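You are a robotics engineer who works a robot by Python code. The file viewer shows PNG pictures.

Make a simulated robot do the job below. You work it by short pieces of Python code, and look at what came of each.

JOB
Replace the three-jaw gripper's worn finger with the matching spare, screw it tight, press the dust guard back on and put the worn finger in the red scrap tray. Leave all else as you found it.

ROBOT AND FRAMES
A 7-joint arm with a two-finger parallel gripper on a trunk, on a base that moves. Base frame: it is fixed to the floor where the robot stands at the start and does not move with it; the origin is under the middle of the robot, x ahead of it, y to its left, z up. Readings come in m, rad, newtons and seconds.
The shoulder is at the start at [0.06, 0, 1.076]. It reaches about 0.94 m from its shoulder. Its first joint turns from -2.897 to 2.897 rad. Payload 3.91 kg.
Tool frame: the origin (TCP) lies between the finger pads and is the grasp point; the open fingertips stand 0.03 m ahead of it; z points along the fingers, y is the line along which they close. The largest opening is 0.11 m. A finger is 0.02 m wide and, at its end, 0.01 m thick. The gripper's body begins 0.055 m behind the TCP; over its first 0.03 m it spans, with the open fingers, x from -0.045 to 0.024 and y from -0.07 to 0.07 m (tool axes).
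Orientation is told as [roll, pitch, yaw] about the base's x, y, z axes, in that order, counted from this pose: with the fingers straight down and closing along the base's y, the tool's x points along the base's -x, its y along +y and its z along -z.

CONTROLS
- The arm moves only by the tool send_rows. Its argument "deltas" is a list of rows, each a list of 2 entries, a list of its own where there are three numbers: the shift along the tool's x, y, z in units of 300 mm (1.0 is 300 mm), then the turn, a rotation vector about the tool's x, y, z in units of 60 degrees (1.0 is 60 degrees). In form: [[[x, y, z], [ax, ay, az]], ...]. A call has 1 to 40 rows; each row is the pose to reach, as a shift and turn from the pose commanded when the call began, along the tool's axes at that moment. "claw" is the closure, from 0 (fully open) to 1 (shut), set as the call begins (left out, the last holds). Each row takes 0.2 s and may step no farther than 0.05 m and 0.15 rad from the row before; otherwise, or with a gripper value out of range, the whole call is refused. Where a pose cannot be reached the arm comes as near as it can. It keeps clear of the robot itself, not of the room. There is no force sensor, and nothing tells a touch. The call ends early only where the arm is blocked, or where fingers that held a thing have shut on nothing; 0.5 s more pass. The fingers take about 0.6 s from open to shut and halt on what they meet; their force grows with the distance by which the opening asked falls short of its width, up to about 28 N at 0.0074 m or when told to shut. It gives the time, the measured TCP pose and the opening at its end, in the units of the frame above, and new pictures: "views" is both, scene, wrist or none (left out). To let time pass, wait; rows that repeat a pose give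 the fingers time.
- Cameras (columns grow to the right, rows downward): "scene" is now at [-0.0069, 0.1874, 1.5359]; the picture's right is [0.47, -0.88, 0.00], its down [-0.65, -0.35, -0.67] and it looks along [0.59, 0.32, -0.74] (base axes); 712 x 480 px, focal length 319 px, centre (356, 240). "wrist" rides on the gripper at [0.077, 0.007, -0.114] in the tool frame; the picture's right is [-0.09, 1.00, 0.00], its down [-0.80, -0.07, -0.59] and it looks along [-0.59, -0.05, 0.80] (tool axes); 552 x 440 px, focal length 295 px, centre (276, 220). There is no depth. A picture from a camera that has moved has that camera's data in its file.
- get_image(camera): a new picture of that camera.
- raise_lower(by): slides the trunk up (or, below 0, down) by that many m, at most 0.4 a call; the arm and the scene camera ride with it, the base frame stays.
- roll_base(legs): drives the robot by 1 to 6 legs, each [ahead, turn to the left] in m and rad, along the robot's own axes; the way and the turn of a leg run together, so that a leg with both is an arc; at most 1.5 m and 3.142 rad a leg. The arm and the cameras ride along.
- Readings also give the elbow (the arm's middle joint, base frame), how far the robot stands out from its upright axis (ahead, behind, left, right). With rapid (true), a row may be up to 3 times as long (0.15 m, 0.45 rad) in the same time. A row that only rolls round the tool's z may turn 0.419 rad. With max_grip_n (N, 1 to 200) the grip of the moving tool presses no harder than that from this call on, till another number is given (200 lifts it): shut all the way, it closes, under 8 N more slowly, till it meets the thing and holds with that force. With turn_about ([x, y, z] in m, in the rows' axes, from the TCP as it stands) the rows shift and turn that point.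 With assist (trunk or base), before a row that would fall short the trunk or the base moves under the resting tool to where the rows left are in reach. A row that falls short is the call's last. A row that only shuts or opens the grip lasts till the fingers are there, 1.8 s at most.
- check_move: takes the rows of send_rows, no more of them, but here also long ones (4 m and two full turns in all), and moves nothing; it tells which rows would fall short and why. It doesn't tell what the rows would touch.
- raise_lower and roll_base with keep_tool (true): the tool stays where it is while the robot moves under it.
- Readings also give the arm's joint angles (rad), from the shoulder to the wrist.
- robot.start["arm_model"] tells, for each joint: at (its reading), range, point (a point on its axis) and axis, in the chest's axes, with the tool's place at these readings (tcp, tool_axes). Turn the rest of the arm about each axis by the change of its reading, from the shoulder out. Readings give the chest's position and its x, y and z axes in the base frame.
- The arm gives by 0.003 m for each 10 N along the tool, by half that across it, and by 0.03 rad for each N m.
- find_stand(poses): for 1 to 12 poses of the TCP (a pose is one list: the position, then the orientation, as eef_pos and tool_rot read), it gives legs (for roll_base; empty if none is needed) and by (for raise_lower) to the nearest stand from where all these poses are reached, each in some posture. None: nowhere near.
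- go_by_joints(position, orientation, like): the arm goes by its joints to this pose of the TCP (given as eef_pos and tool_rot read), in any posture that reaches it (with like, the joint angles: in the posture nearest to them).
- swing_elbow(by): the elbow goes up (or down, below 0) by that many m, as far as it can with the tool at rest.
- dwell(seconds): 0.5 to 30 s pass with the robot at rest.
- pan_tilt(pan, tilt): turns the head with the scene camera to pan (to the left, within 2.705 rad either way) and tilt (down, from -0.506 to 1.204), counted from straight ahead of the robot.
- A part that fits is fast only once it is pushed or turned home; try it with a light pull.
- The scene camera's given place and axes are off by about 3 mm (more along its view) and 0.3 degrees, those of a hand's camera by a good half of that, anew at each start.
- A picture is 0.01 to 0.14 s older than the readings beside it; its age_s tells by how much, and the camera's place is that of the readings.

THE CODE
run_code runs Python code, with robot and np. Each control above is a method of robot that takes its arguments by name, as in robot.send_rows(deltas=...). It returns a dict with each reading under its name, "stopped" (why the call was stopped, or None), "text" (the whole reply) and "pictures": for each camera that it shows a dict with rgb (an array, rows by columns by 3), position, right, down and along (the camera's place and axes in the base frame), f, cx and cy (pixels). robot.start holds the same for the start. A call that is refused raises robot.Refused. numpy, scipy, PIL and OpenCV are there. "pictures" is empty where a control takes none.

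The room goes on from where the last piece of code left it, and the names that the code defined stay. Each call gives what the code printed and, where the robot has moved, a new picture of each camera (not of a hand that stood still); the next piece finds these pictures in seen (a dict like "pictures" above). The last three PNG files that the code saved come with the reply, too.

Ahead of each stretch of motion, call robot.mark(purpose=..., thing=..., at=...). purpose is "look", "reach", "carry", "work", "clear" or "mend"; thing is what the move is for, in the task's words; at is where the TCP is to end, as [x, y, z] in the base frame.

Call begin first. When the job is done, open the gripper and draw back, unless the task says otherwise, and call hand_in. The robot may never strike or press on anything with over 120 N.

Request:
begin()

```text
The code runs in /workdir/runs/start0.
time: 0.0
eef_pos: [0.4096, -0.0336, 1.1911]
tool_rot: [-0.001, 0.0, -0.001]
gripper_width: 0.1102
joint angles: [0.267, -0.086, 0.162, 1.939, 0.014, 1.286, -0.11]
elbow: [0.0647, 0.0048, 1.4603]
trunk travel left (down, up): [-0.521, 0.089]
robot x, y, heading: [-0.0005, 0.0021, -0.001]
stands out: [0.455, 0.25, 0.276, 0.258]
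chest position: [-0.0003, 0.0008, 1.075]
chest axes: [[1.0, 0.0, 0.0], [0.0, 1.0, -0.0001], [0.0, 0.0001, 1.0]]
head pan, tilt: [0.492, 0.836]
at 0 s; pictures: scene, wrist
```

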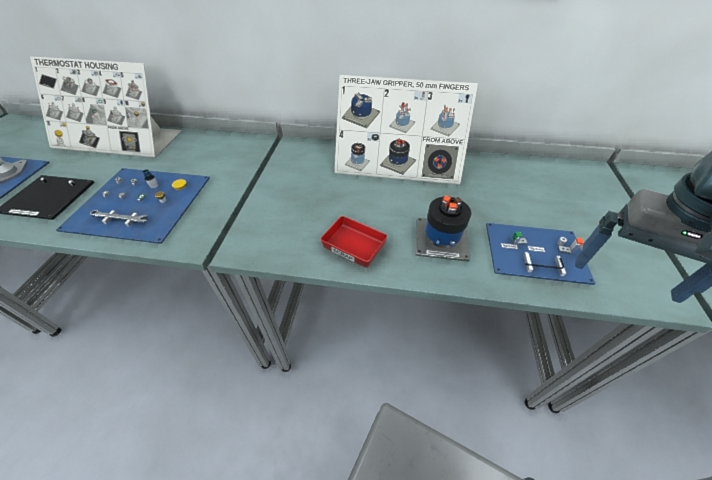

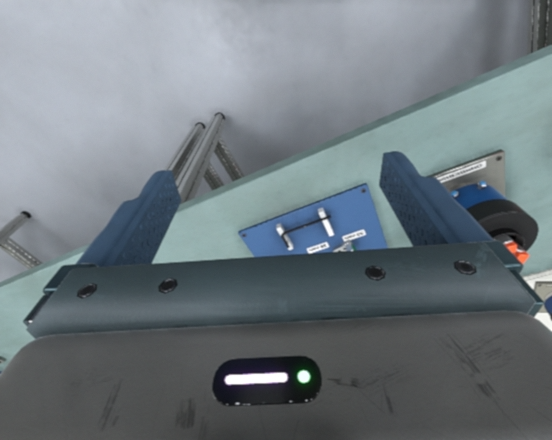

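```python
from PIL import Image
import numpy as np
print(robot.start.keys())
print(robot.start['text'])
print(robot.start['arm_model'])
p=robot.start['pictures']['scene']
print({k:v for k,v in p.items() if k!='rgb'})
def crop(pic,box,s,name):
    im=Image.fromarray(pic['rgb']).crop(box)
    im=im.resize((im.width*s,im.height*s),Image.LANCZOS); im.save(name)
crop(p,(325,65,490,195),6,'a.png')
crop(p,(400,180,610,300),5,'b.png')
w=robot.start['pictures']['wrist']
print({k:v for k,v in w.items() if k!='rgb'})
crop(w,(220,130,552,290),4,'c.png')
```

```text
dict_keys(['stopped', 'text', 'time', 'eef_pos', 'tool_rot', 'gripper_width', 'joint angles', 'elbow', 'trunk travel left (down, up)', 'robot x, y, heading', 'stands out', 'chest position', 'chest axes', 'head pan, tilt', 'pictures', 'arm_model'])
time: 0.0
eef_pos: [0.4096, -0.0336, 1.1911]
tool_rot: [-0.001, 0.0, -0.001]
gripper_width: 0.1102
joint angles: [0.267, -0.086, 0.162, 1.939, 0.014, 1.286, -0.11]
elbow: [0.0647, 0.0048, 1.4603]
trunk travel left (down, up): [-0.521, 0.089]
robot x, y, heading: [-0.0005, 0.0021, -0.001]
stands out: [0.455, 0.25, 0.276, 0.258]
chest position: [-0.0003, 0.0008, 1.075]
chest axes: [[1.0, 0.0, 0.0], [0.0, 1.0, -0.0001], [0.0, 0.0001, 1.0]]
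head pan, tilt: [0.492, 0.836]
{'at': [0.26756, -0.08622, 0.16232, 1.93993, 0.01449, 1.28666, -0.10926], 'range': [[-2.86234, 2.86234], [-1.46608, 2.05949], [-2.56563, 2.56563], [0.03491, 2.56563], [-2.86234, 2.86234], [-2.00713, 2.00713], [-3.00197, 3.00197]], 'point': [[0.06, -0.0001, -0.1599], [0.06, -0.0001, 0.0001], [0.0505, 0.0025, 0.1136], [0.0658, 0.0046, 0.3819], [0.1833, -0.0078, 0.3868], [0.4104, -0.0328, 0.3201], [0.4104, -0.0328, 0.2501]], 'axis': [[0.0, 0.0001, -1.0], [0.2644, 0.9644, 0.0001], [-0.0831, 0.0227, 0.9963], [0.1055, 0.9943, -0.0139], [0.9542, -0.1052, -0.2801], [0.1095, 0.994, 0.0], [0.0002, -0.0001, -1.0]], 'slides': [False, False, False, False, False, False, False], 'tcp': [0.4104, -0.0328, 0.1151], 'tool_axes': [[-1.0, 0.0005, -0.0002], [0.0005, 1.0, -0.0001], [0.0002, -0.0001, -1.0]]}
{'position': array([-0.0069,  0.1874,  1.5359]), 'right': array([ 4.732e-01, -8.810e-01,  1.000e-04]), 'down': array([-0.6534, -0.351 , -0.6707]), 'along': array([ 0.5909,  0.3173, -0.7417]), 'f': 318.9, 'cx': 356.0, 'cy': 240.0, 'age_s': 0.034}
{'position': array([ 0.332 , -0.0257,  1.3055]), 'right': array([8.760e-02, 9.962e-01, 9.000e-04]), 'down': array([ 0.8007, -0.071 ,  0.5949]), 'along': array([ 0.5927, -0.0514, -0.8038]), 'f': 295.4, 'cx': 276.0, 'cy': 220.0, 'age_s': 0.035}
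at 0 s; pictures: a.png, b.png, c.png
```

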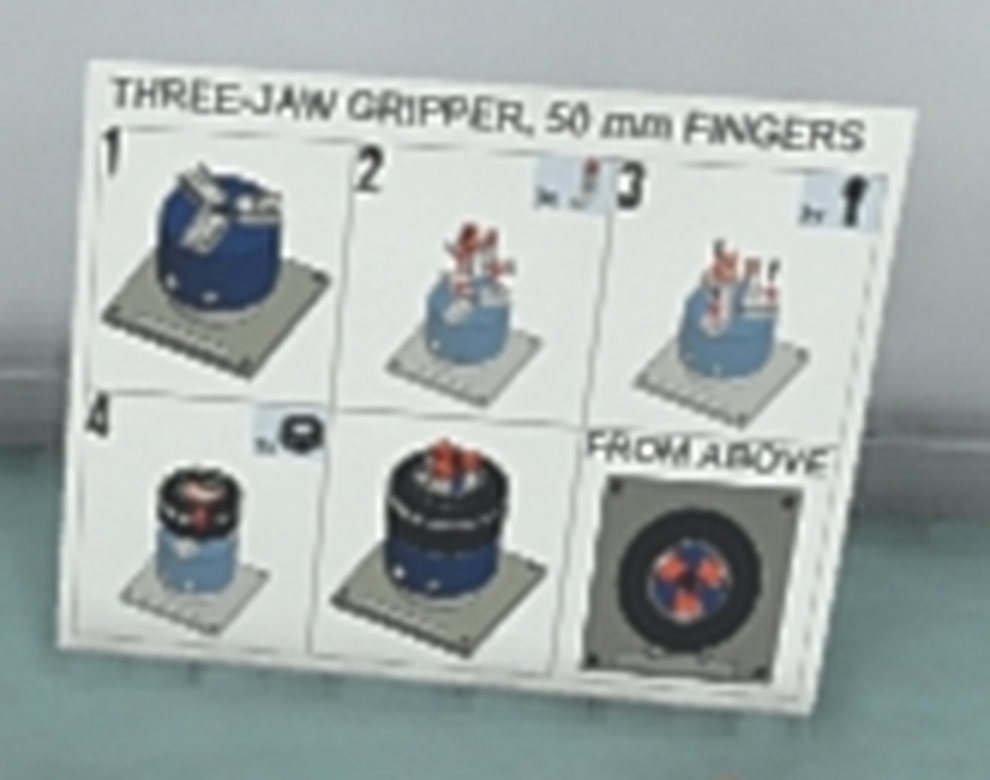

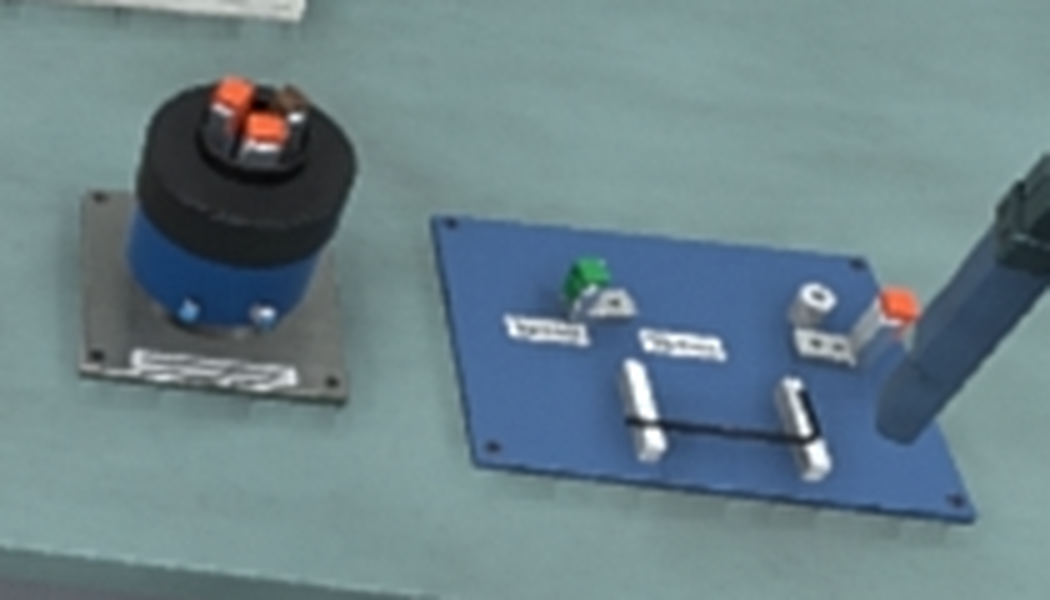

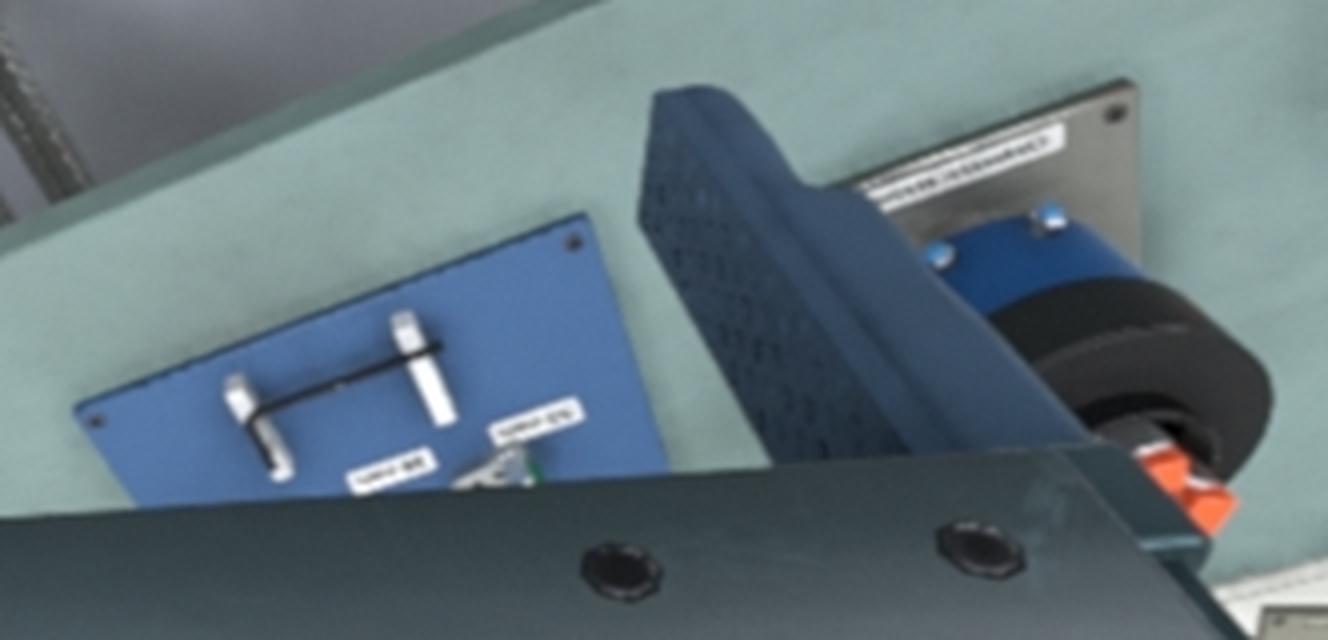

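```python
from scipy.spatial.transform import Rotation as Rot
np.set_printoptions(precision=4,suppress=True,linewidth=150)
def ray(p,u,v):
    d=np.array(p['along'])+np.array(p['right'])*(u-p['cx'])/p['f']+np.array(p['down'])*(v-p['cy'])/p['f']
    return np.array(p['position']),d/np.linalg.norm(d)
def tri(*obs):
    A=np.zeros((3,3));b=np.zeros(3);rs=[]
    for p,u,v in obs:
        o,d=ray(p,u,v);M=np.eye(3)-np.outer(d,d);A+=M;b+=M@o;rs.append((o,M))
    x=np.linalg.solve(A,b)
    return x,[round(float(np.linalg.norm(M@(x-o))),4) for o,M in rs]
def onz(p,u,v,z):
    o,d=ray(p,u,v);return o+d*(z-o[2])/d[2]
def proj(p,X):
    d=np.array(X)-p['position'];z=d@p['along']
    return np.stack([p['cx']+p['f']*(d@p['right'])/z,p['cy']+p['f']*(d@p['down'])/z],-1)
S0=p;W0=w
print(tri((S0,498.4,269.4),(W0,363.25,190.75)))
print(tri((S0,591.4,280),(W0,244,235)))
print(tri((S0,400+96/5,180+356/5),(W0,220+1115/4,130+112/4)))
```

```text
(array([0.5997, 0.0984, 0.8783]), [0.0005, 0.0005])
(array([ 0.6836, -0.1168,  0.8706]), [0.0009, 0.0009])
(array([0.5544, 0.2978, 0.886 ]), [0.0006, 0.0006])
at 0 s; pictures: none, as the robot has not moved
```

```python
for n,(u,v) in dict(edgeL=(210,266),edgeR=(700,329),matFL=(495,273),matFR=(595,284),matBL=(486.5,223.5),matBR=(573,231),plFL=(416,255),plFR=(469,260.5),plBL=(416.5,218),trayFL=(324,251),trayFR=(366,268),boardL=(334,173),boardR=(460,184),spareG=(520,242),spareO=(566,251),post=(562,244),keyL=(525,264),keyR=(563,267)).items():
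    print(n,onz(S0,u,v,0.875))
crop(S0,(300,140,712,480),3,'a.png')
```

```text
edgeL [0.2595 0.7617 0.875 ]
edgeR [ 0.647  -0.3328  0.875 ]
matFL [0.5876 0.1034 0.875 ]
matFR [ 0.6708 -0.1227  0.875 ]
matBL [0.7581 0.164  0.875 ]
matBR [ 0.8448 -0.0616  0.875 ]
plFL [0.548  0.3028 0.875 ]
plFR [0.5966 0.1727 0.875 ]
plBL [0.6828 0.3531 0.875 ]
trayFL [0.4432 0.5275 0.875 ]
trayFR [0.4458 0.4011 0.875 ]
boardL [0.7582 0.6844 0.875 ]
boardR [0.9041 0.2845 0.875 ]
spareG [0.7287 0.0651 0.875 ]
spareO [ 0.7536 -0.0502  0.875 ]
post [ 0.7759 -0.0384  0.875 ]
keyL [0.6543 0.0406 0.875 ]
keyR [ 0.6907 -0.0479  0.875 ]
at 0 s; pictures: a.png
```

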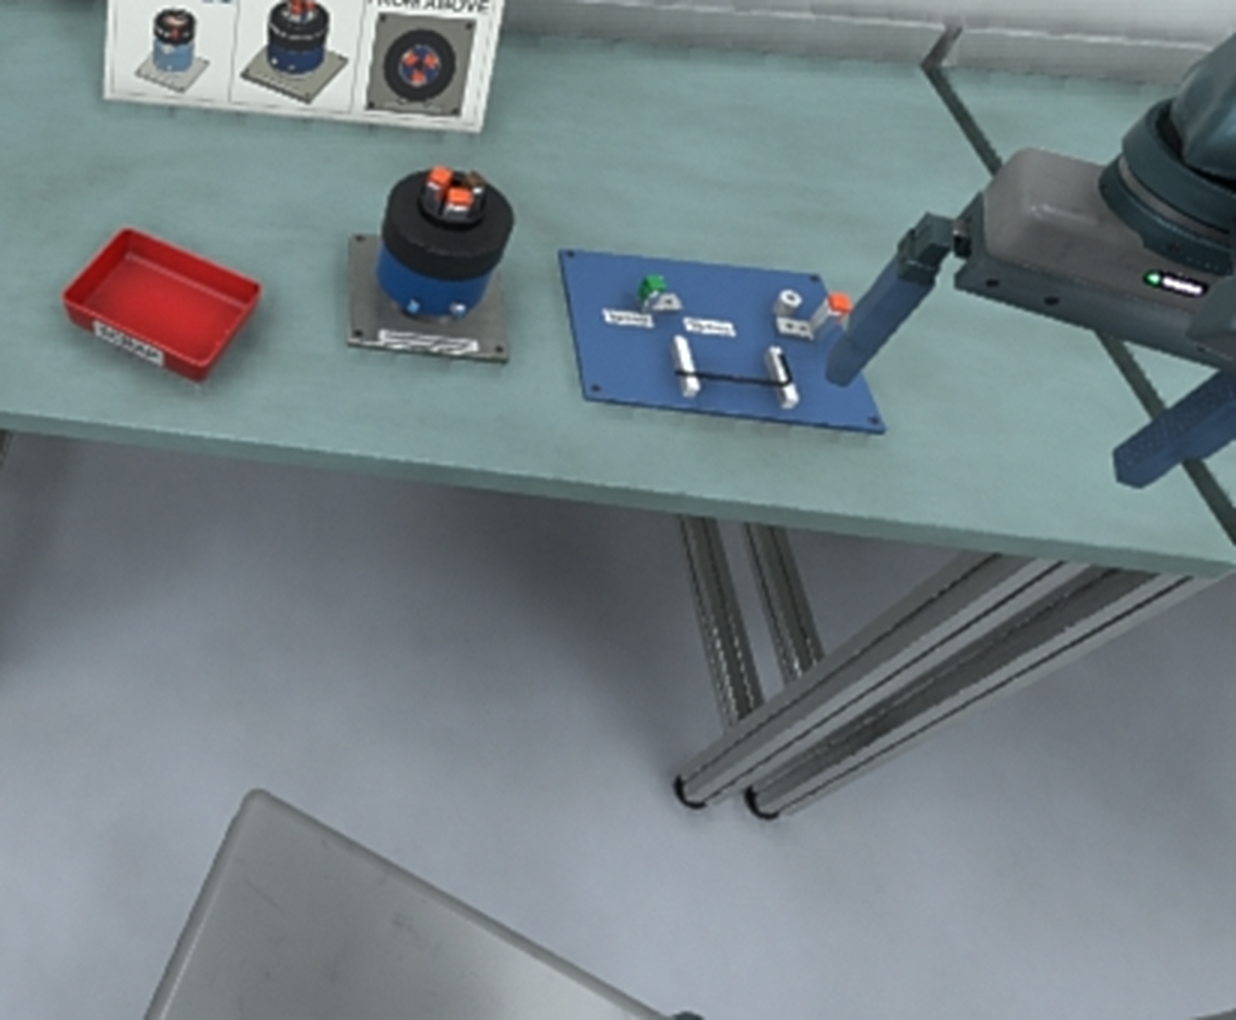

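```python
robot.mark(purpose="reach",thing="three-jaw gripper on the bench",at=[0.594,0.139,1.191])
r=robot.roll_base(legs=[[0.2,0.345]])
print(r['text']); S1=r['pictures']['scene']
robot.mark(purpose="look",thing="three-jaw gripper and spares",at=list(r['eef_pos']))
r=robot.pan_tilt(pan=-0.2,tilt=0.836)
print(r['text']); S2=r['pictures']['scene']
Image.fromarray(S1['rgb']).save('a.png')
```

```text
time: 1.9
eef_pos: [0.5966, 0.1397, 1.1902]
tool_rot: [0.002, -0.002, 0.336]
gripper_width: 0.1102
joint angles: [0.267, -0.087, 0.162, 1.941, 0.014, 1.286, -0.11]
elbow: [0.2608, 0.0608, 1.4572]
trunk travel left (down, up): [-0.521, 0.089]
robot x, y, heading: [0.1997, 0.0333, 0.34]
stands out: [0.456, 0.251, 0.276, 0.258]
chest position: [0.1974, 0.0341, 1.0755]
chest axes: [[0.9438, 0.3305, -0.0004], [-0.3305, 0.9438, -0.0001], [0.0003, 0.0003, 1.0]]
head pan, tilt: [0.492, 0.836]
time: 3.3
eef_pos: [0.5963, 0.1395, 1.1904]
tool_rot: [0.002, -0.002, 0.336]
gripper_width: 0.1102
joint angles: [0.267, -0.087, 0.162, 1.941, 0.014, 1.286, -0.11]
elbow: [0.2608, 0.0608, 1.4572]
trunk travel left (down, up): [-0.521, 0.089]
robot x, y, heading: [0.1997, 0.0333, 0.34]
stands out: [0.455, 0.251, 0.258, 0.258]
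chest position: [0.1971, 0.034, 1.0755]
chest axes: [[0.9438, 0.3305, 0.0], [-0.3305, 0.9438, -0.0001], [0.0, 0.0001, 1.0]]
head pan, tilt: [-0.201, 0.836]
at 3 s; pictures: scene, wrist, a.png
```

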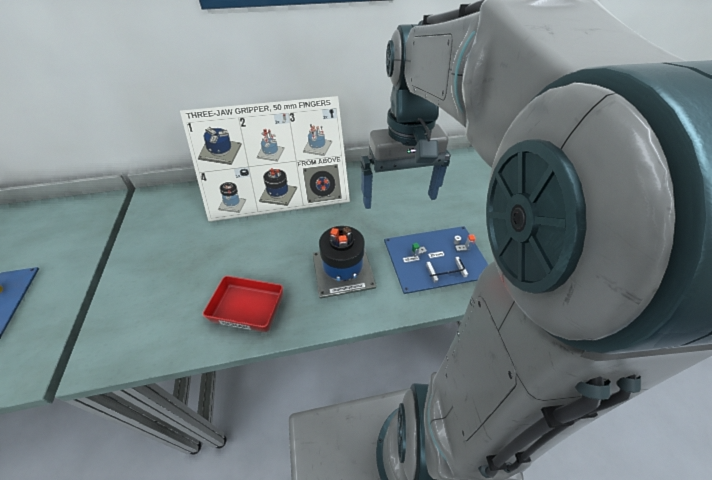

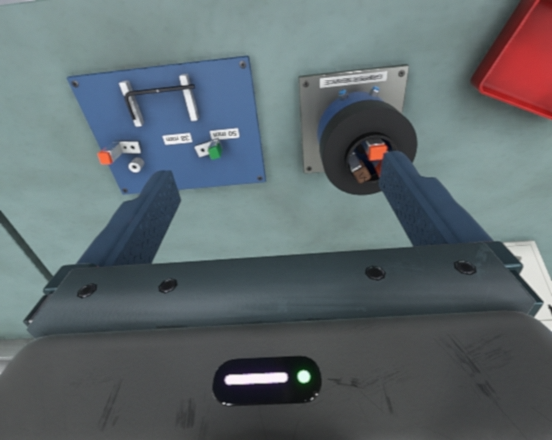

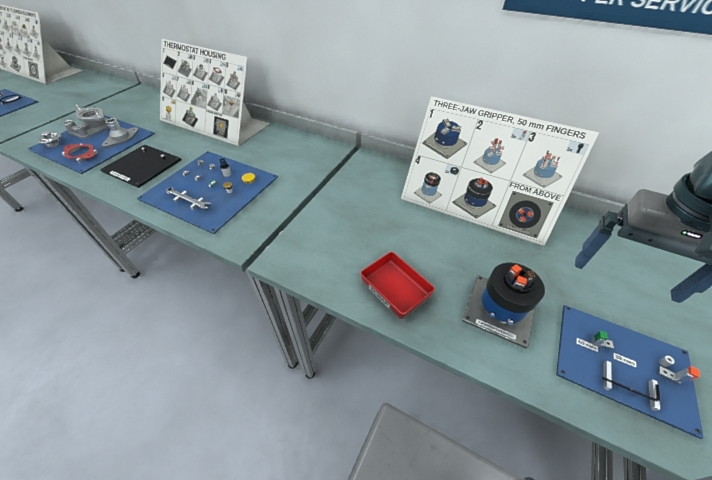

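```python
import cv2
def snap(cam,n=4):
    ps=[robot.get_image(camera=cam)['pictures'][cam] for _ in range(n)]
    q=dict(ps[-1]); q['rgb']=np.clip(np.mean([a['rgb'].astype(float) for a in ps],0)+.5,0,255).astype(np.uint8)
    return q
W2=snap('wrist');S2=snap('scene')
def crop(pic,box,s,name,rot=False,gam=1.0):
    a=pic['rgb']
    if gam!=1: a=(255*(a/255.)**gam).astype(np.uint8)
    im=Image.fromarray(a).crop(box)
    im=im.resize((im.width*s,im.height*s),Image.BICUBIC)
    if rot: im=im.rotate(180)
    im.save(name)
crop(W2,(60,45,280,205),6,'a.png',rot=True)
crop(W2,(285,55,435,205),7,'b.png',rot=True,gam=0.7)
crop(S1,(395,90,605,250),6,'c.png')
print({k:v for k,v in S2.items() if k!='rgb'});print({k:v for k,v in W2.items() if k!='rgb'})
```

```text
{'position': array([0.1541, 0.1605, 1.5359]), 'right': array([ 0.1365, -0.9906,  0.0001]), 'down': array([-0.7347, -0.1013, -0.6708]), 'along': array([ 0.6645,  0.0915, -0.7417]), 'f': 318.9, 'cx': 356.0, 'cy': 240.0, 'age_s': 0.039}
{'position': array([0.5199, 0.1203, 1.3056]), 'right': array([-0.2455,  0.9693, -0.0007]), 'down': array([0.78  , 0.1981, 0.5936]), 'along': array([ 0.5757,  0.1452, -0.8047]), 'f': 295.4, 'cx': 276.0, 'cy': 220.0, 'age_s': 0.04}
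at 3 s; pictures: a.png, b.png, c.png
```

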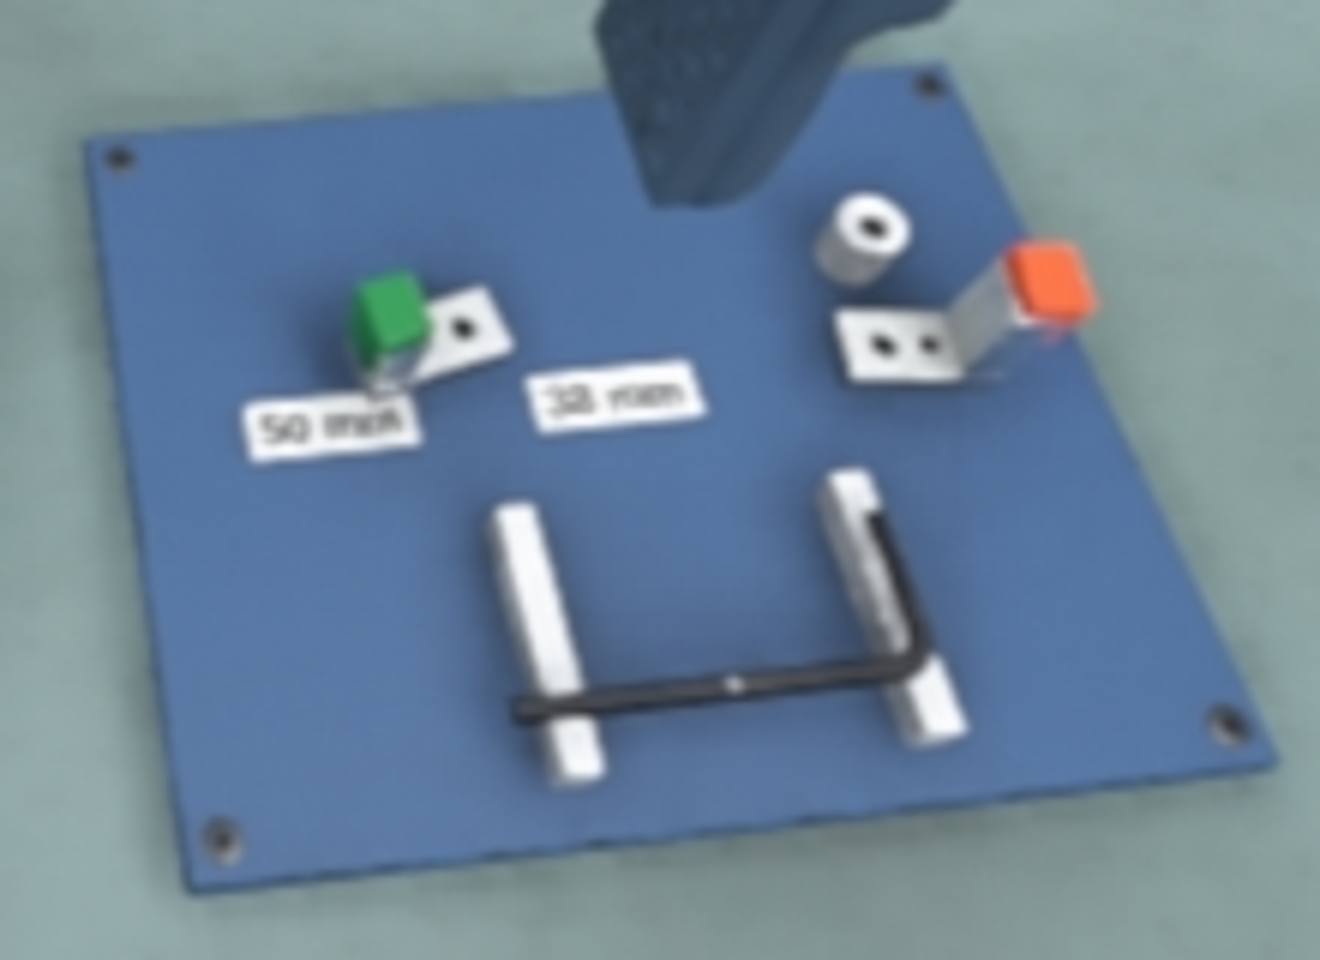

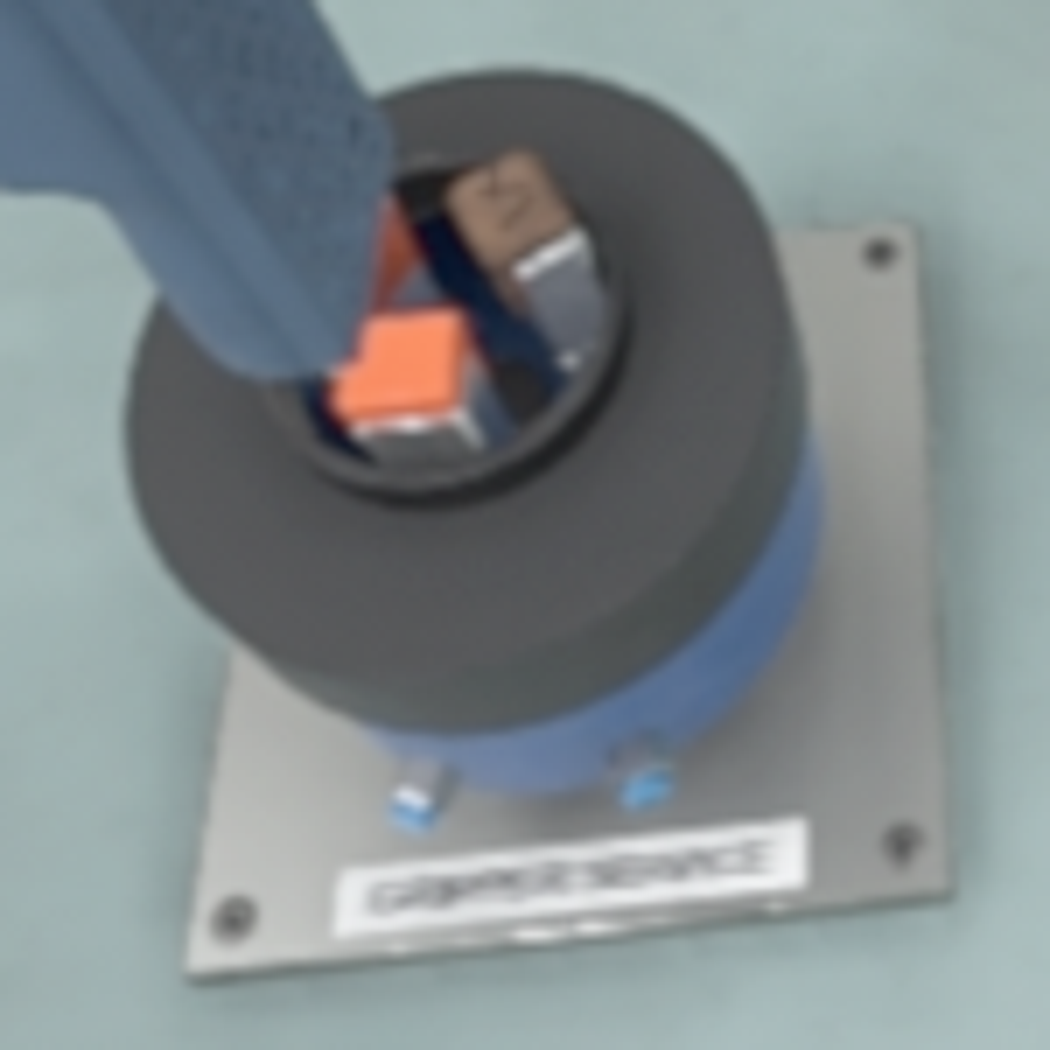

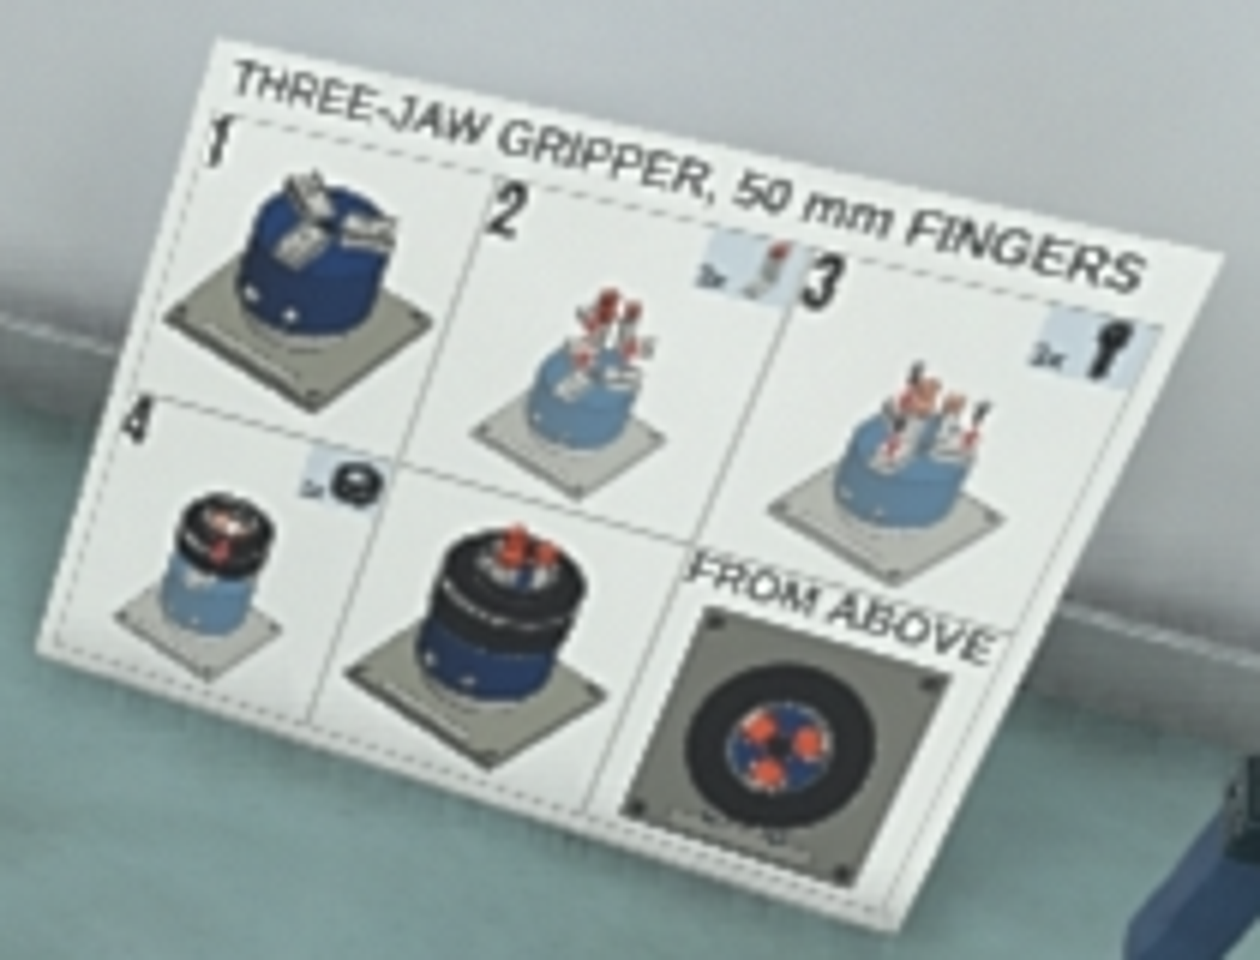

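```python
crop(S1,(550,295,712,445),7,'a.png')
crop(S2,(375,215,495,305),10,'b.png')
crop(S2,(300,210,390,305),10,'c.png',gam=0.7)
```

```text
at 3 s; pictures: a.png, b.png, c.png
```

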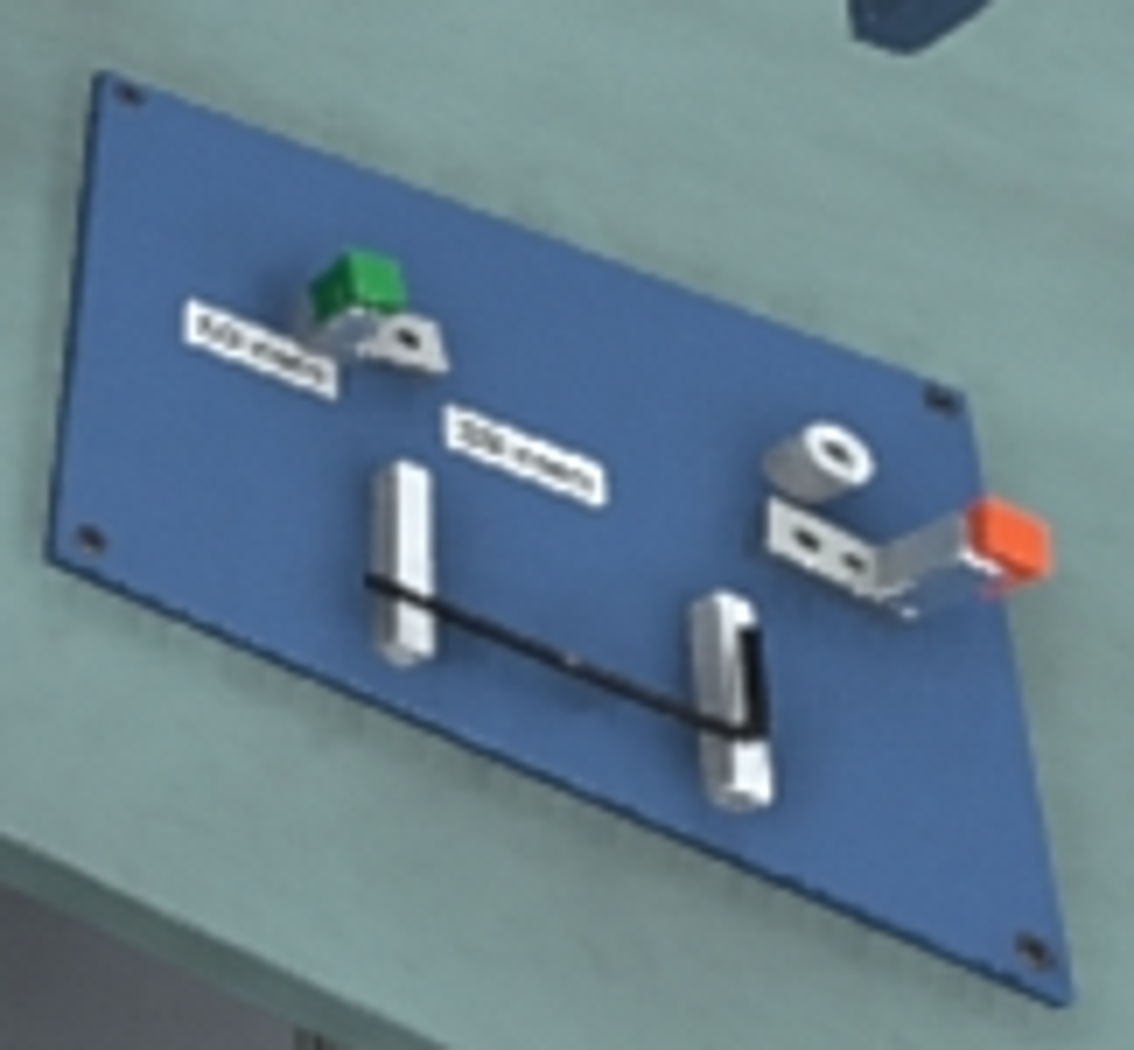

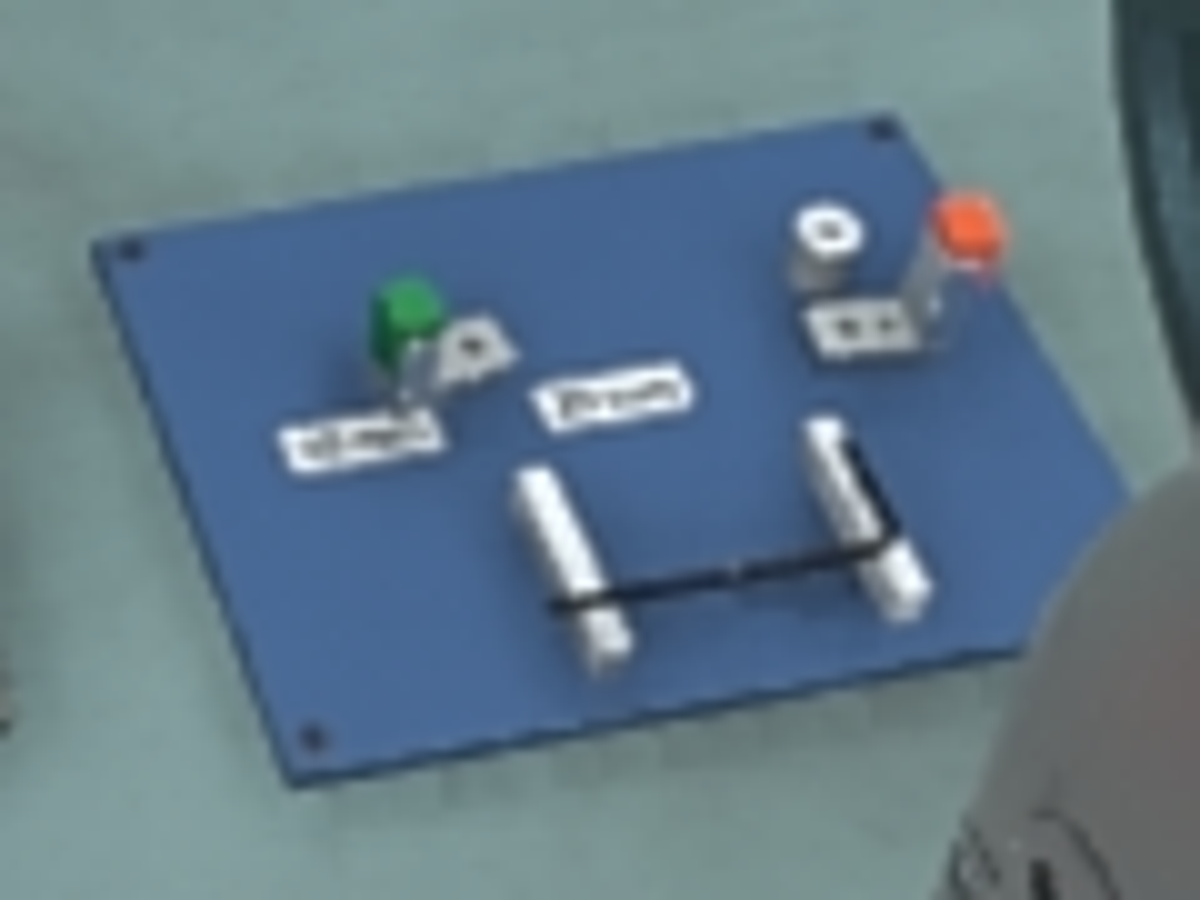

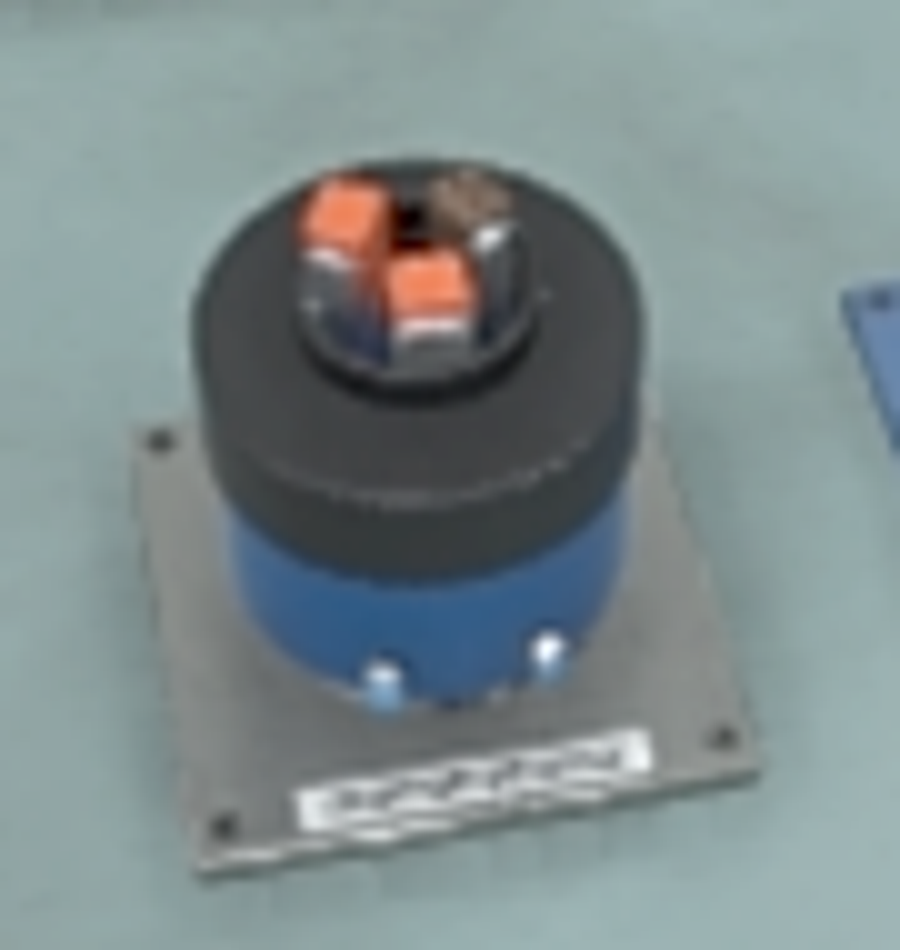

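```python
TH=0.345
RT=Rot.from_euler('z',TH).as_matrix()   # bench frame -> base
def toT(p):
    q=dict(p)
    if q.get('T'): return q
    for k in ['position','right','down','along']: q[k]=RT.T@np.array(p[k])
    q['T']=True; return q
S0,W0,S1,S2,W2=[toT(a) for a in (S0,W0,S1,S2,W2)]
fw=lambda X,Y:(W2,280-X/6,205-Y/6)
f1=lambda X,Y:(S1,550+X/7,295+Y/7)
f2=lambda X,Y:(S2,375+X/10,215+Y/10)
pts=dict(FL=[(224,840),(90,538),(313,738)],FR=[(1229,723),(1033,948),None],BL=[(120,158),(128,93),(131,249)],BR=[(928,85),(940,400),(881,129)],
 gtop=[(390,305),(372,275),(412,300)],ghole=[(462,327),(406,338),(472,346)],post=[(873,227),(836,453),(828,230)],oh1=[(883,345),(807,541),(847,327)],oh2=[(930,344),(852,561),(886,325)],otop=[(1055,280),(1015,538),(972,222)],
 keyend=[(513,711),(367,580),(548,606)],keyshort=[(876,513),(750,630),(848,441)],keydot=[(735,684),(572,659),(735,573)])
for n,l in pts.items():
    print(n,*tri(*[f(*a) for f,a in zip((fw,f1,f2),l) if a]))
gw=lambda X,Y:(W2,435-X/7,205-Y/7)
g2=lambda X,Y:(S2,300+X/10,210+Y/10)
for n,l in dict(pFL=[(234,917),(224,826)],pFR=[(902,843),(723,737)],f0=[(398,360),(432,278)],worn=[(508,205),(470,198)]).items():
    print(n,*tri(gw(*l[0]),g2(*l[1])))
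```

```text
FL [ 0.5916 -0.1087  0.8856] [0.0031, 0.0026, 0.0022]
FR [ 0.5918 -0.3316  0.8853] [0.0035, 0.0035]
BL [ 0.7585 -0.1098  0.8802] [0.002, 0.0021, 0.0023]
BR [ 0.7545 -0.3301  0.8863] [0.0031, 0.0032, 0.0017]
gtop [ 0.6928 -0.1627  0.9195] [0.0018, 0.0028, 0.0025]
ghole [ 0.6972 -0.1859  0.8913] [0.0024, 0.0025, 0.0021]
post [ 0.7076 -0.2893  0.9029] [0.0034, 0.0032, 0.002]
oh1 [ 0.6804 -0.2845  0.8949] [0.0032, 0.0031, 0.002]
oh2 [ 0.6794 -0.2953  0.895 ] [0.0037, 0.0032, 0.0017]
otop [ 0.676  -0.3057  0.9363] [0.0033, 0.0035, 0.0017]
keyend [ 0.6078 -0.1726  0.8988] [0.0031, 0.003, 0.0026]
keyshort [ 0.6396 -0.264   0.9017] [0.0031, 0.0034, 0.0018]
keydot [ 0.6077 -0.2204  0.9012] [0.0032, 0.0027, 0.0014]
pFL [0.6197 0.0902 0.8924] [0.0014, 0.0014]
pFR [ 0.6201 -0.0314  0.8926] [0.0011, 0.0011]
f0 [0.6638 0.0289 1.024 ] [0.0006, 0.0006]
worn [0.6896 0.0158 1.0202] [0.0003, 0.0003]
at 3 s; pictures: none, as the robot has not moved
```

```python
from PIL import ImageDraw
from scipy.optimize import least_squares
def circ(c,r,z,n=72):
    a=np.linspace(0,2*np.pi,n+1);return np.stack([c[0]+r*np.cos(a),c[1]+r*np.sin(a),z+0*a],1)
def show(pic,box,s,name,lines=(),gam=1.0,grid=10,pts=()):
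    a=pic['rgb']
    if gam!=1: a=(255*(a/255.)**gam).astype(np.uint8)
    im=Image.fromarray(a).crop(box); im=im.resize((im.width*s,im.height*s),Image.BICUBIC)
    d=ImageDraw.Draw(im);cols=['yellow','cyan','magenta','lime','red','white']
    for i,L in enumerate(lines):
        q=(proj(pic,L)-box[:2])*s; d.line([tuple(x) for x in q],fill=cols[i%6],width=1)
    for X in pts:
        q=((proj(pic,X) if len(X)==3 else np.array(X))-box[:2])*s; d.line([q[0]-5,q[1],q[0]+5,q[1]],fill='red');d.line([q[0],q[1]-5,q[0],q[1]+5],fill='red')
    im.save(name)
def fitcirc(obs,z0):
    def res(x): return [np.linalg.norm(onz(p,u,v,x[3])[:2]-x[:2])-x[2] for p,u,v in obs]
    s=least_squares(res,[0.68,0.03,0.04,z0]);return s.x,np.abs(s.fun).max()
print('top',fitcirc([gw(*a) for a in [(126,420),(160,300),(400,88),(520,68),(660,110),(750,210),(780,330),(740,480),(600,620),(430,675),(170,560)]]+[g2(*a) for a in [(192,330),(240,225),(420,158),(590,220),(642,320),(570,460),(410,502),(260,455)]],1.0))
print('collar top',fitcirc([gw(*a) for a in [(420,492),(320,460),(520,455),(590,380),(622,290),(440,157)]]+[g2(*a) for a in [(298,295),(330,355),(415,382),(500,355),(533,295)]],1.0))
print('collar base',fitcirc([gw(*a) for a in [(430,510),(340,487),(530,477),(600,405),(635,315)]]+[g2(*a) for a in [(302,330),(335,378),(415,406),(500,378),(533,330)]],1.0))
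print('bottom',fitcirc([gw(*a) for a in [(450,733),(350,718),(600,697),(720,610),(800,470)]]+[g2(*a) for a in [(230,505),(300,558),(420,584),(540,555),(610,500)]],1.0))
```

```text
top (array([0.6809, 0.0298, 0.0522, 0.9907]), np.float64(0.001506021914084249))
collar top (array([0.6807, 0.0297, 0.0279, 1.003 ]), np.float64(0.0020948474554935634))
collar base (array([0.6799, 0.0294, 0.0278, 0.9961]), np.float64(0.0020663408298675773))
bottom (array([0.6813, 0.0295, 0.0544, 0.9646]), np.float64(0.001340757761303088))
at 3 s; pictures: none, as the robot has not moved
```

```python
from scipy.spatial.transform import Slerp
R0=np.diag([-1.,1,-1])
def rd(r):
    return RT.T@np.array(r['eef_pos']), RT.T@Rot.from_euler('xyz',r['tool_rot']).as_matrix()@R0
def RY(yaw,pitch=0,roll=0): return Rot.from_euler('xyz',[roll,pitch,yaw],degrees=True).as_matrix()@R0
def eul(R): return Rot.from_matrix(R@R0).as_euler('xyz',degrees=True)
class St: pass
st=St(); st.p,st.R=rd(r); st.last=r
W2['tcp']=rd(r); W0['tcp']=rd(robot.start)
def rows_of(poses,frm=None):
    p0,Rr=frm or (st.p,st.R)
    return [[list(map(float,Rr.T@(np.array(p)-p0)/0.3)),list(map(float,Rot.from_matrix(Rr.T@R).as_rotvec()/(np.pi/3)))] for p,R in poses]
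def path(wps,v=0.04,w=0.135,frm=None,sm=0.8,ease=True):
    p0,Rr=frm or (st.p,st.R)
    P=np.array([p0]+[np.array(a[0],float) for a in wps]);Rs=Rot.from_matrix([Rr]+[a[1] for a in wps])
    vs=[a[2] if len(a)>2 else v for a in wps]
    seg=[max(np.linalg.norm(P[i+1]-P[i])/vs[i],(Rs[i].inv()*Rs[i+1]).magnitude()/w,1e-3) for i in range(len(wps))]
    s=np.r_[0,np.cumsum(seg)];L=s[-1]
    n=int(np.ceil(L+(1.0 if ease and L>1.5 else 0)))
    stp=np.ones(n)
    if ease and n>2: stp[0]=stp[-1]=0.5
    t=np.clip(np.cumsum(stp)/stp.sum()*L,0,L);sl=Slerp(s,Rs)
    out=[]
    for a in t:
        h=min(sm,a,L-a);aa=np.linspace(a-h,a+h,9)
        out.append((np.array([np.interp(aa,s,P[:,k]).mean() for k in range(3)]),sl(a).as_matrix()))
    return out
def rep(r):
    p,R=rd(r)
    print('t',r['time'],'p',p,'err mm',np.round((p-st.p)*1e3,1),'eul',np.round(eul(R),1),'rerr deg',np.round(np.degrees(Rot.from_matrix(R@st.R.T).as_rotvec()),2),'w',r['gripper_width'],'q',np.round(r['joint angles'],2),'STOP:'+str(r['stopped']) if r['stopped'] else '')
def send(poses,quiet=False,**kw):
    for i in range(0,len(poses),40):
        ch=poses[i:i+40]
        r=robot.send_rows(deltas=rows_of(ch),**kw)
        st.p,st.R=np.array(ch[-1][0],float),ch[-1][1]; st.last=r
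        if not quiet or r['stopped']: rep(r)
        if r['stopped']:
            print(r['text']); st.p,st.R=rd(r); break
    return r
def go(wps,v=0.04,w=0.135,op=None,sm=0.8,**kw):
    if op is not None: kw['claw']=float(np.clip(1-op/0.11,0,1))
    return send(path(wps,v,w,sm=sm),**kw)
def grip(op,n=1,**kw):
    return send([(st.p,st.R)]*n,claw=float(np.clip(1-op/0.11,0,1)),**kw)
def mark(pu,th,p): robot.mark(purpose=pu,thing=th,at=[float(x) for x in RT@np.array(p,float)])
WP={'W2':W2}
def wsnap(name,n=4):
    q=toT(snap('wrist',n));q['tcp']=rd(st.last);q['cmd']=(st.p.copy(),st.R.copy());q['w']=st.last['gripper_width'];WP[name]=q;return q
def ssnap(n=4): return toT(snap('scene',n))
C=np.array([0.6808,0.0297])
mark('reach','dust guard',[*C,1.025])
r=go([([*C,1.09],RY(0))],op=0.078)
A1=wsnap('A1')
print(r['text'])
show(A1,(96,0,456,290),3,'a.png',gam=0.6,lines=[circ(C,0.053,0.992),circ(C,0.028,1.002)])
```

```text
t 4.9 p [0.6793 0.0299 1.0894] err mm [-1.5  0.2 -0.6] eul [-0.2  0.2 -0.1] rerr deg [-0.23  0.23 -0.06] w 0.0781 q [ 0.1   0.2   0.3   1.92 -0.07  1.03  0.22] 
time: 4.9
eef_pos: [0.6292, 0.2579, 1.0894]
tool_rot: [-0.004, 0.004, 0.344]
gripper_width: 0.0781
joint angles: [0.098, 0.197, 0.295, 1.922, -0.068, 1.035, 0.22]
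elbow: [0.3574, 0.0915, 1.4437]
joints allow a turn about the tool's z of: [2.793, -4.189]
trunk travel left (down, up): [-0.521, 0.089]
robot x, y, heading: [0.1997, 0.0333, 0.34]
stands out: [0.533, 0.251, 0.258, 0.258]
chest position: [0.197, 0.0339, 1.0755]
chest axes: [[0.9438, 0.3305, 0.0001], [-0.3305, 0.9438, -0.0001], [-0.0001, 0.0, 1.0]]
head pan, tilt: [-0.201, 0.836]
at 5 s; pictures: scene, wrist, a.png
```

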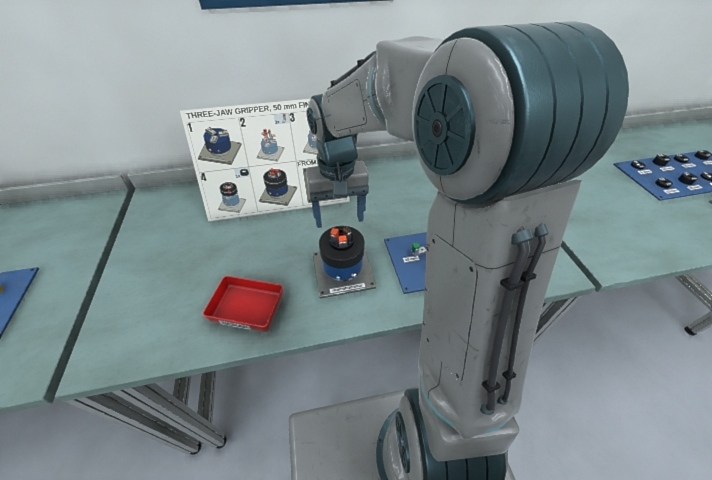

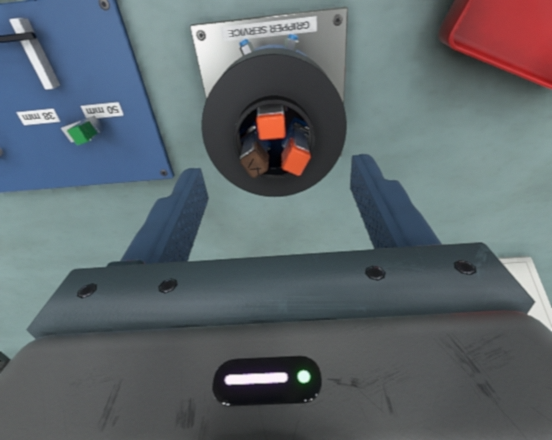

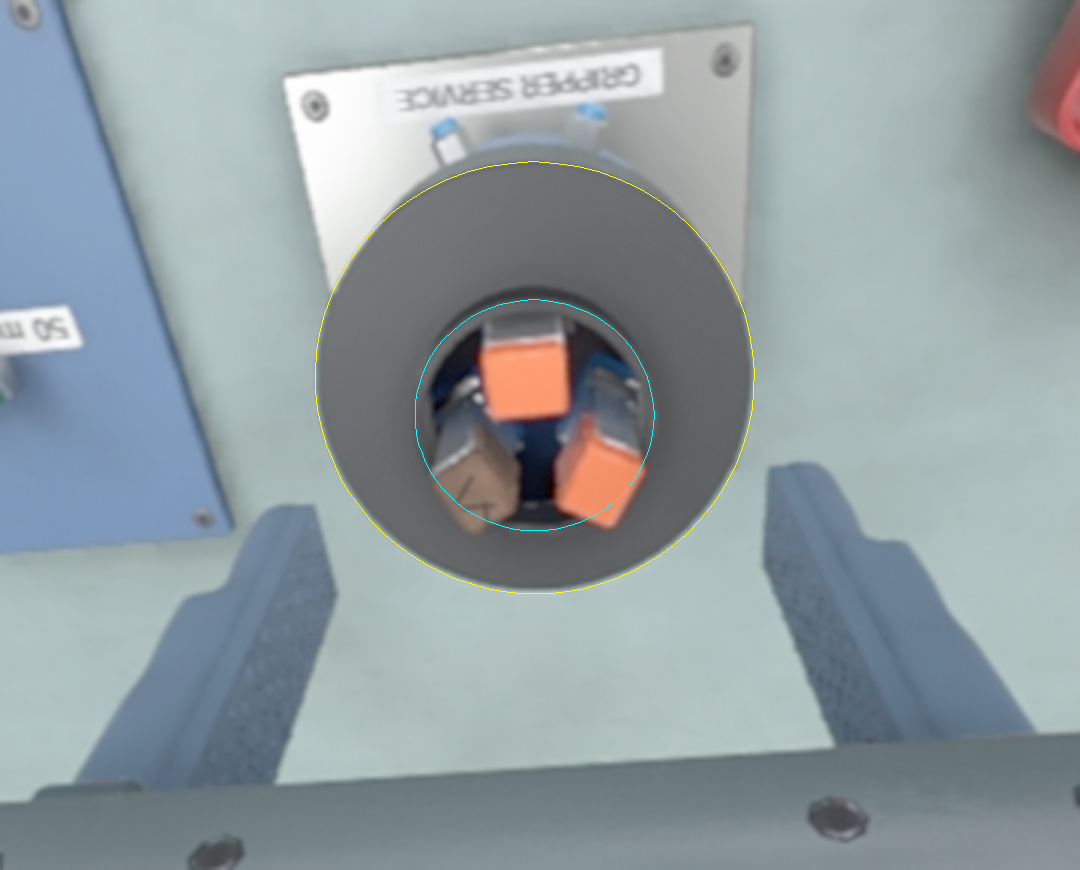

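```python
def fing(pic,w=None):
    p,R=pic['tcp'];w=w or pic['w'];out=[]
    for sg in(-1,1):
        L=np.array([[.01,w/2,-.04],[.01,w/2,.03],[-.01,w/2,.03],[-.01,w/2,-.04],[-.01,w/2,.03],[.01,w/2,.03],[.01,w/2+.01,.03]])*[1,sg,1]
        out.append(p+L@R.T)
    return out
show(A1,(110,130,450,280),4,'a.png',gam=0.6,lines=fing(A1))
ga=lambda X,Y:(A1,96+X/3,Y/3)
print(tri(ga(724,60),gw(234,917)),tri(ga(315,105),gw(902,843)),tri(ga(203,518),fw(120,158)),tri(ga(24,12),fw(224,840)))
print(tri(ga(525,380),gw(398,360)),tri(ga(477,490),gw(508,205)))
for k in ('W2','A1'):
    p,R=WP[k]['tcp'];print(R.T@(WP[k]['position']-p),R.T@WP[k]['right'],R.T@WP[k]['along'])
show(W2,(305,85,435,205),8,'b.png',gam=0.5,lines=[circ(C,0.0525,0.992),circ(C,0.028,1.002),circ(C,0.028,0.992),circ(C,0.0525,0.966)])
show(A1,(195,40,355,205),6,'c.png',gam=0.5)
```

```text
(array([0.6194, 0.0902, 0.8894]), [0.0001, 0.0001]) (array([ 0.62  , -0.0319,  0.8891]), [0.0003, 0.0003]) (array([ 0.7535, -0.1104,  0.8856]), [0.0004, 0.0004]) (array([ 0.5901, -0.1115,  0.8845]), [0.0001, 0.0001])
(array([0.6639, 0.0293, 1.0216]), [0.0004, 0.0004]) (array([0.6891, 0.0159, 1.019 ]), [0.0008, 0.0008])
[ 0.0782  0.0073 -0.1153] [-0.0878  0.996   0.0029] [-0.5898 -0.0543  0.8058]
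[ 0.0773  0.008  -0.1129] [-0.0877  0.9962 -0.0021] [-0.593  -0.0506  0.8036]
at 5 s; pictures: a.png, b.png, c.png
```

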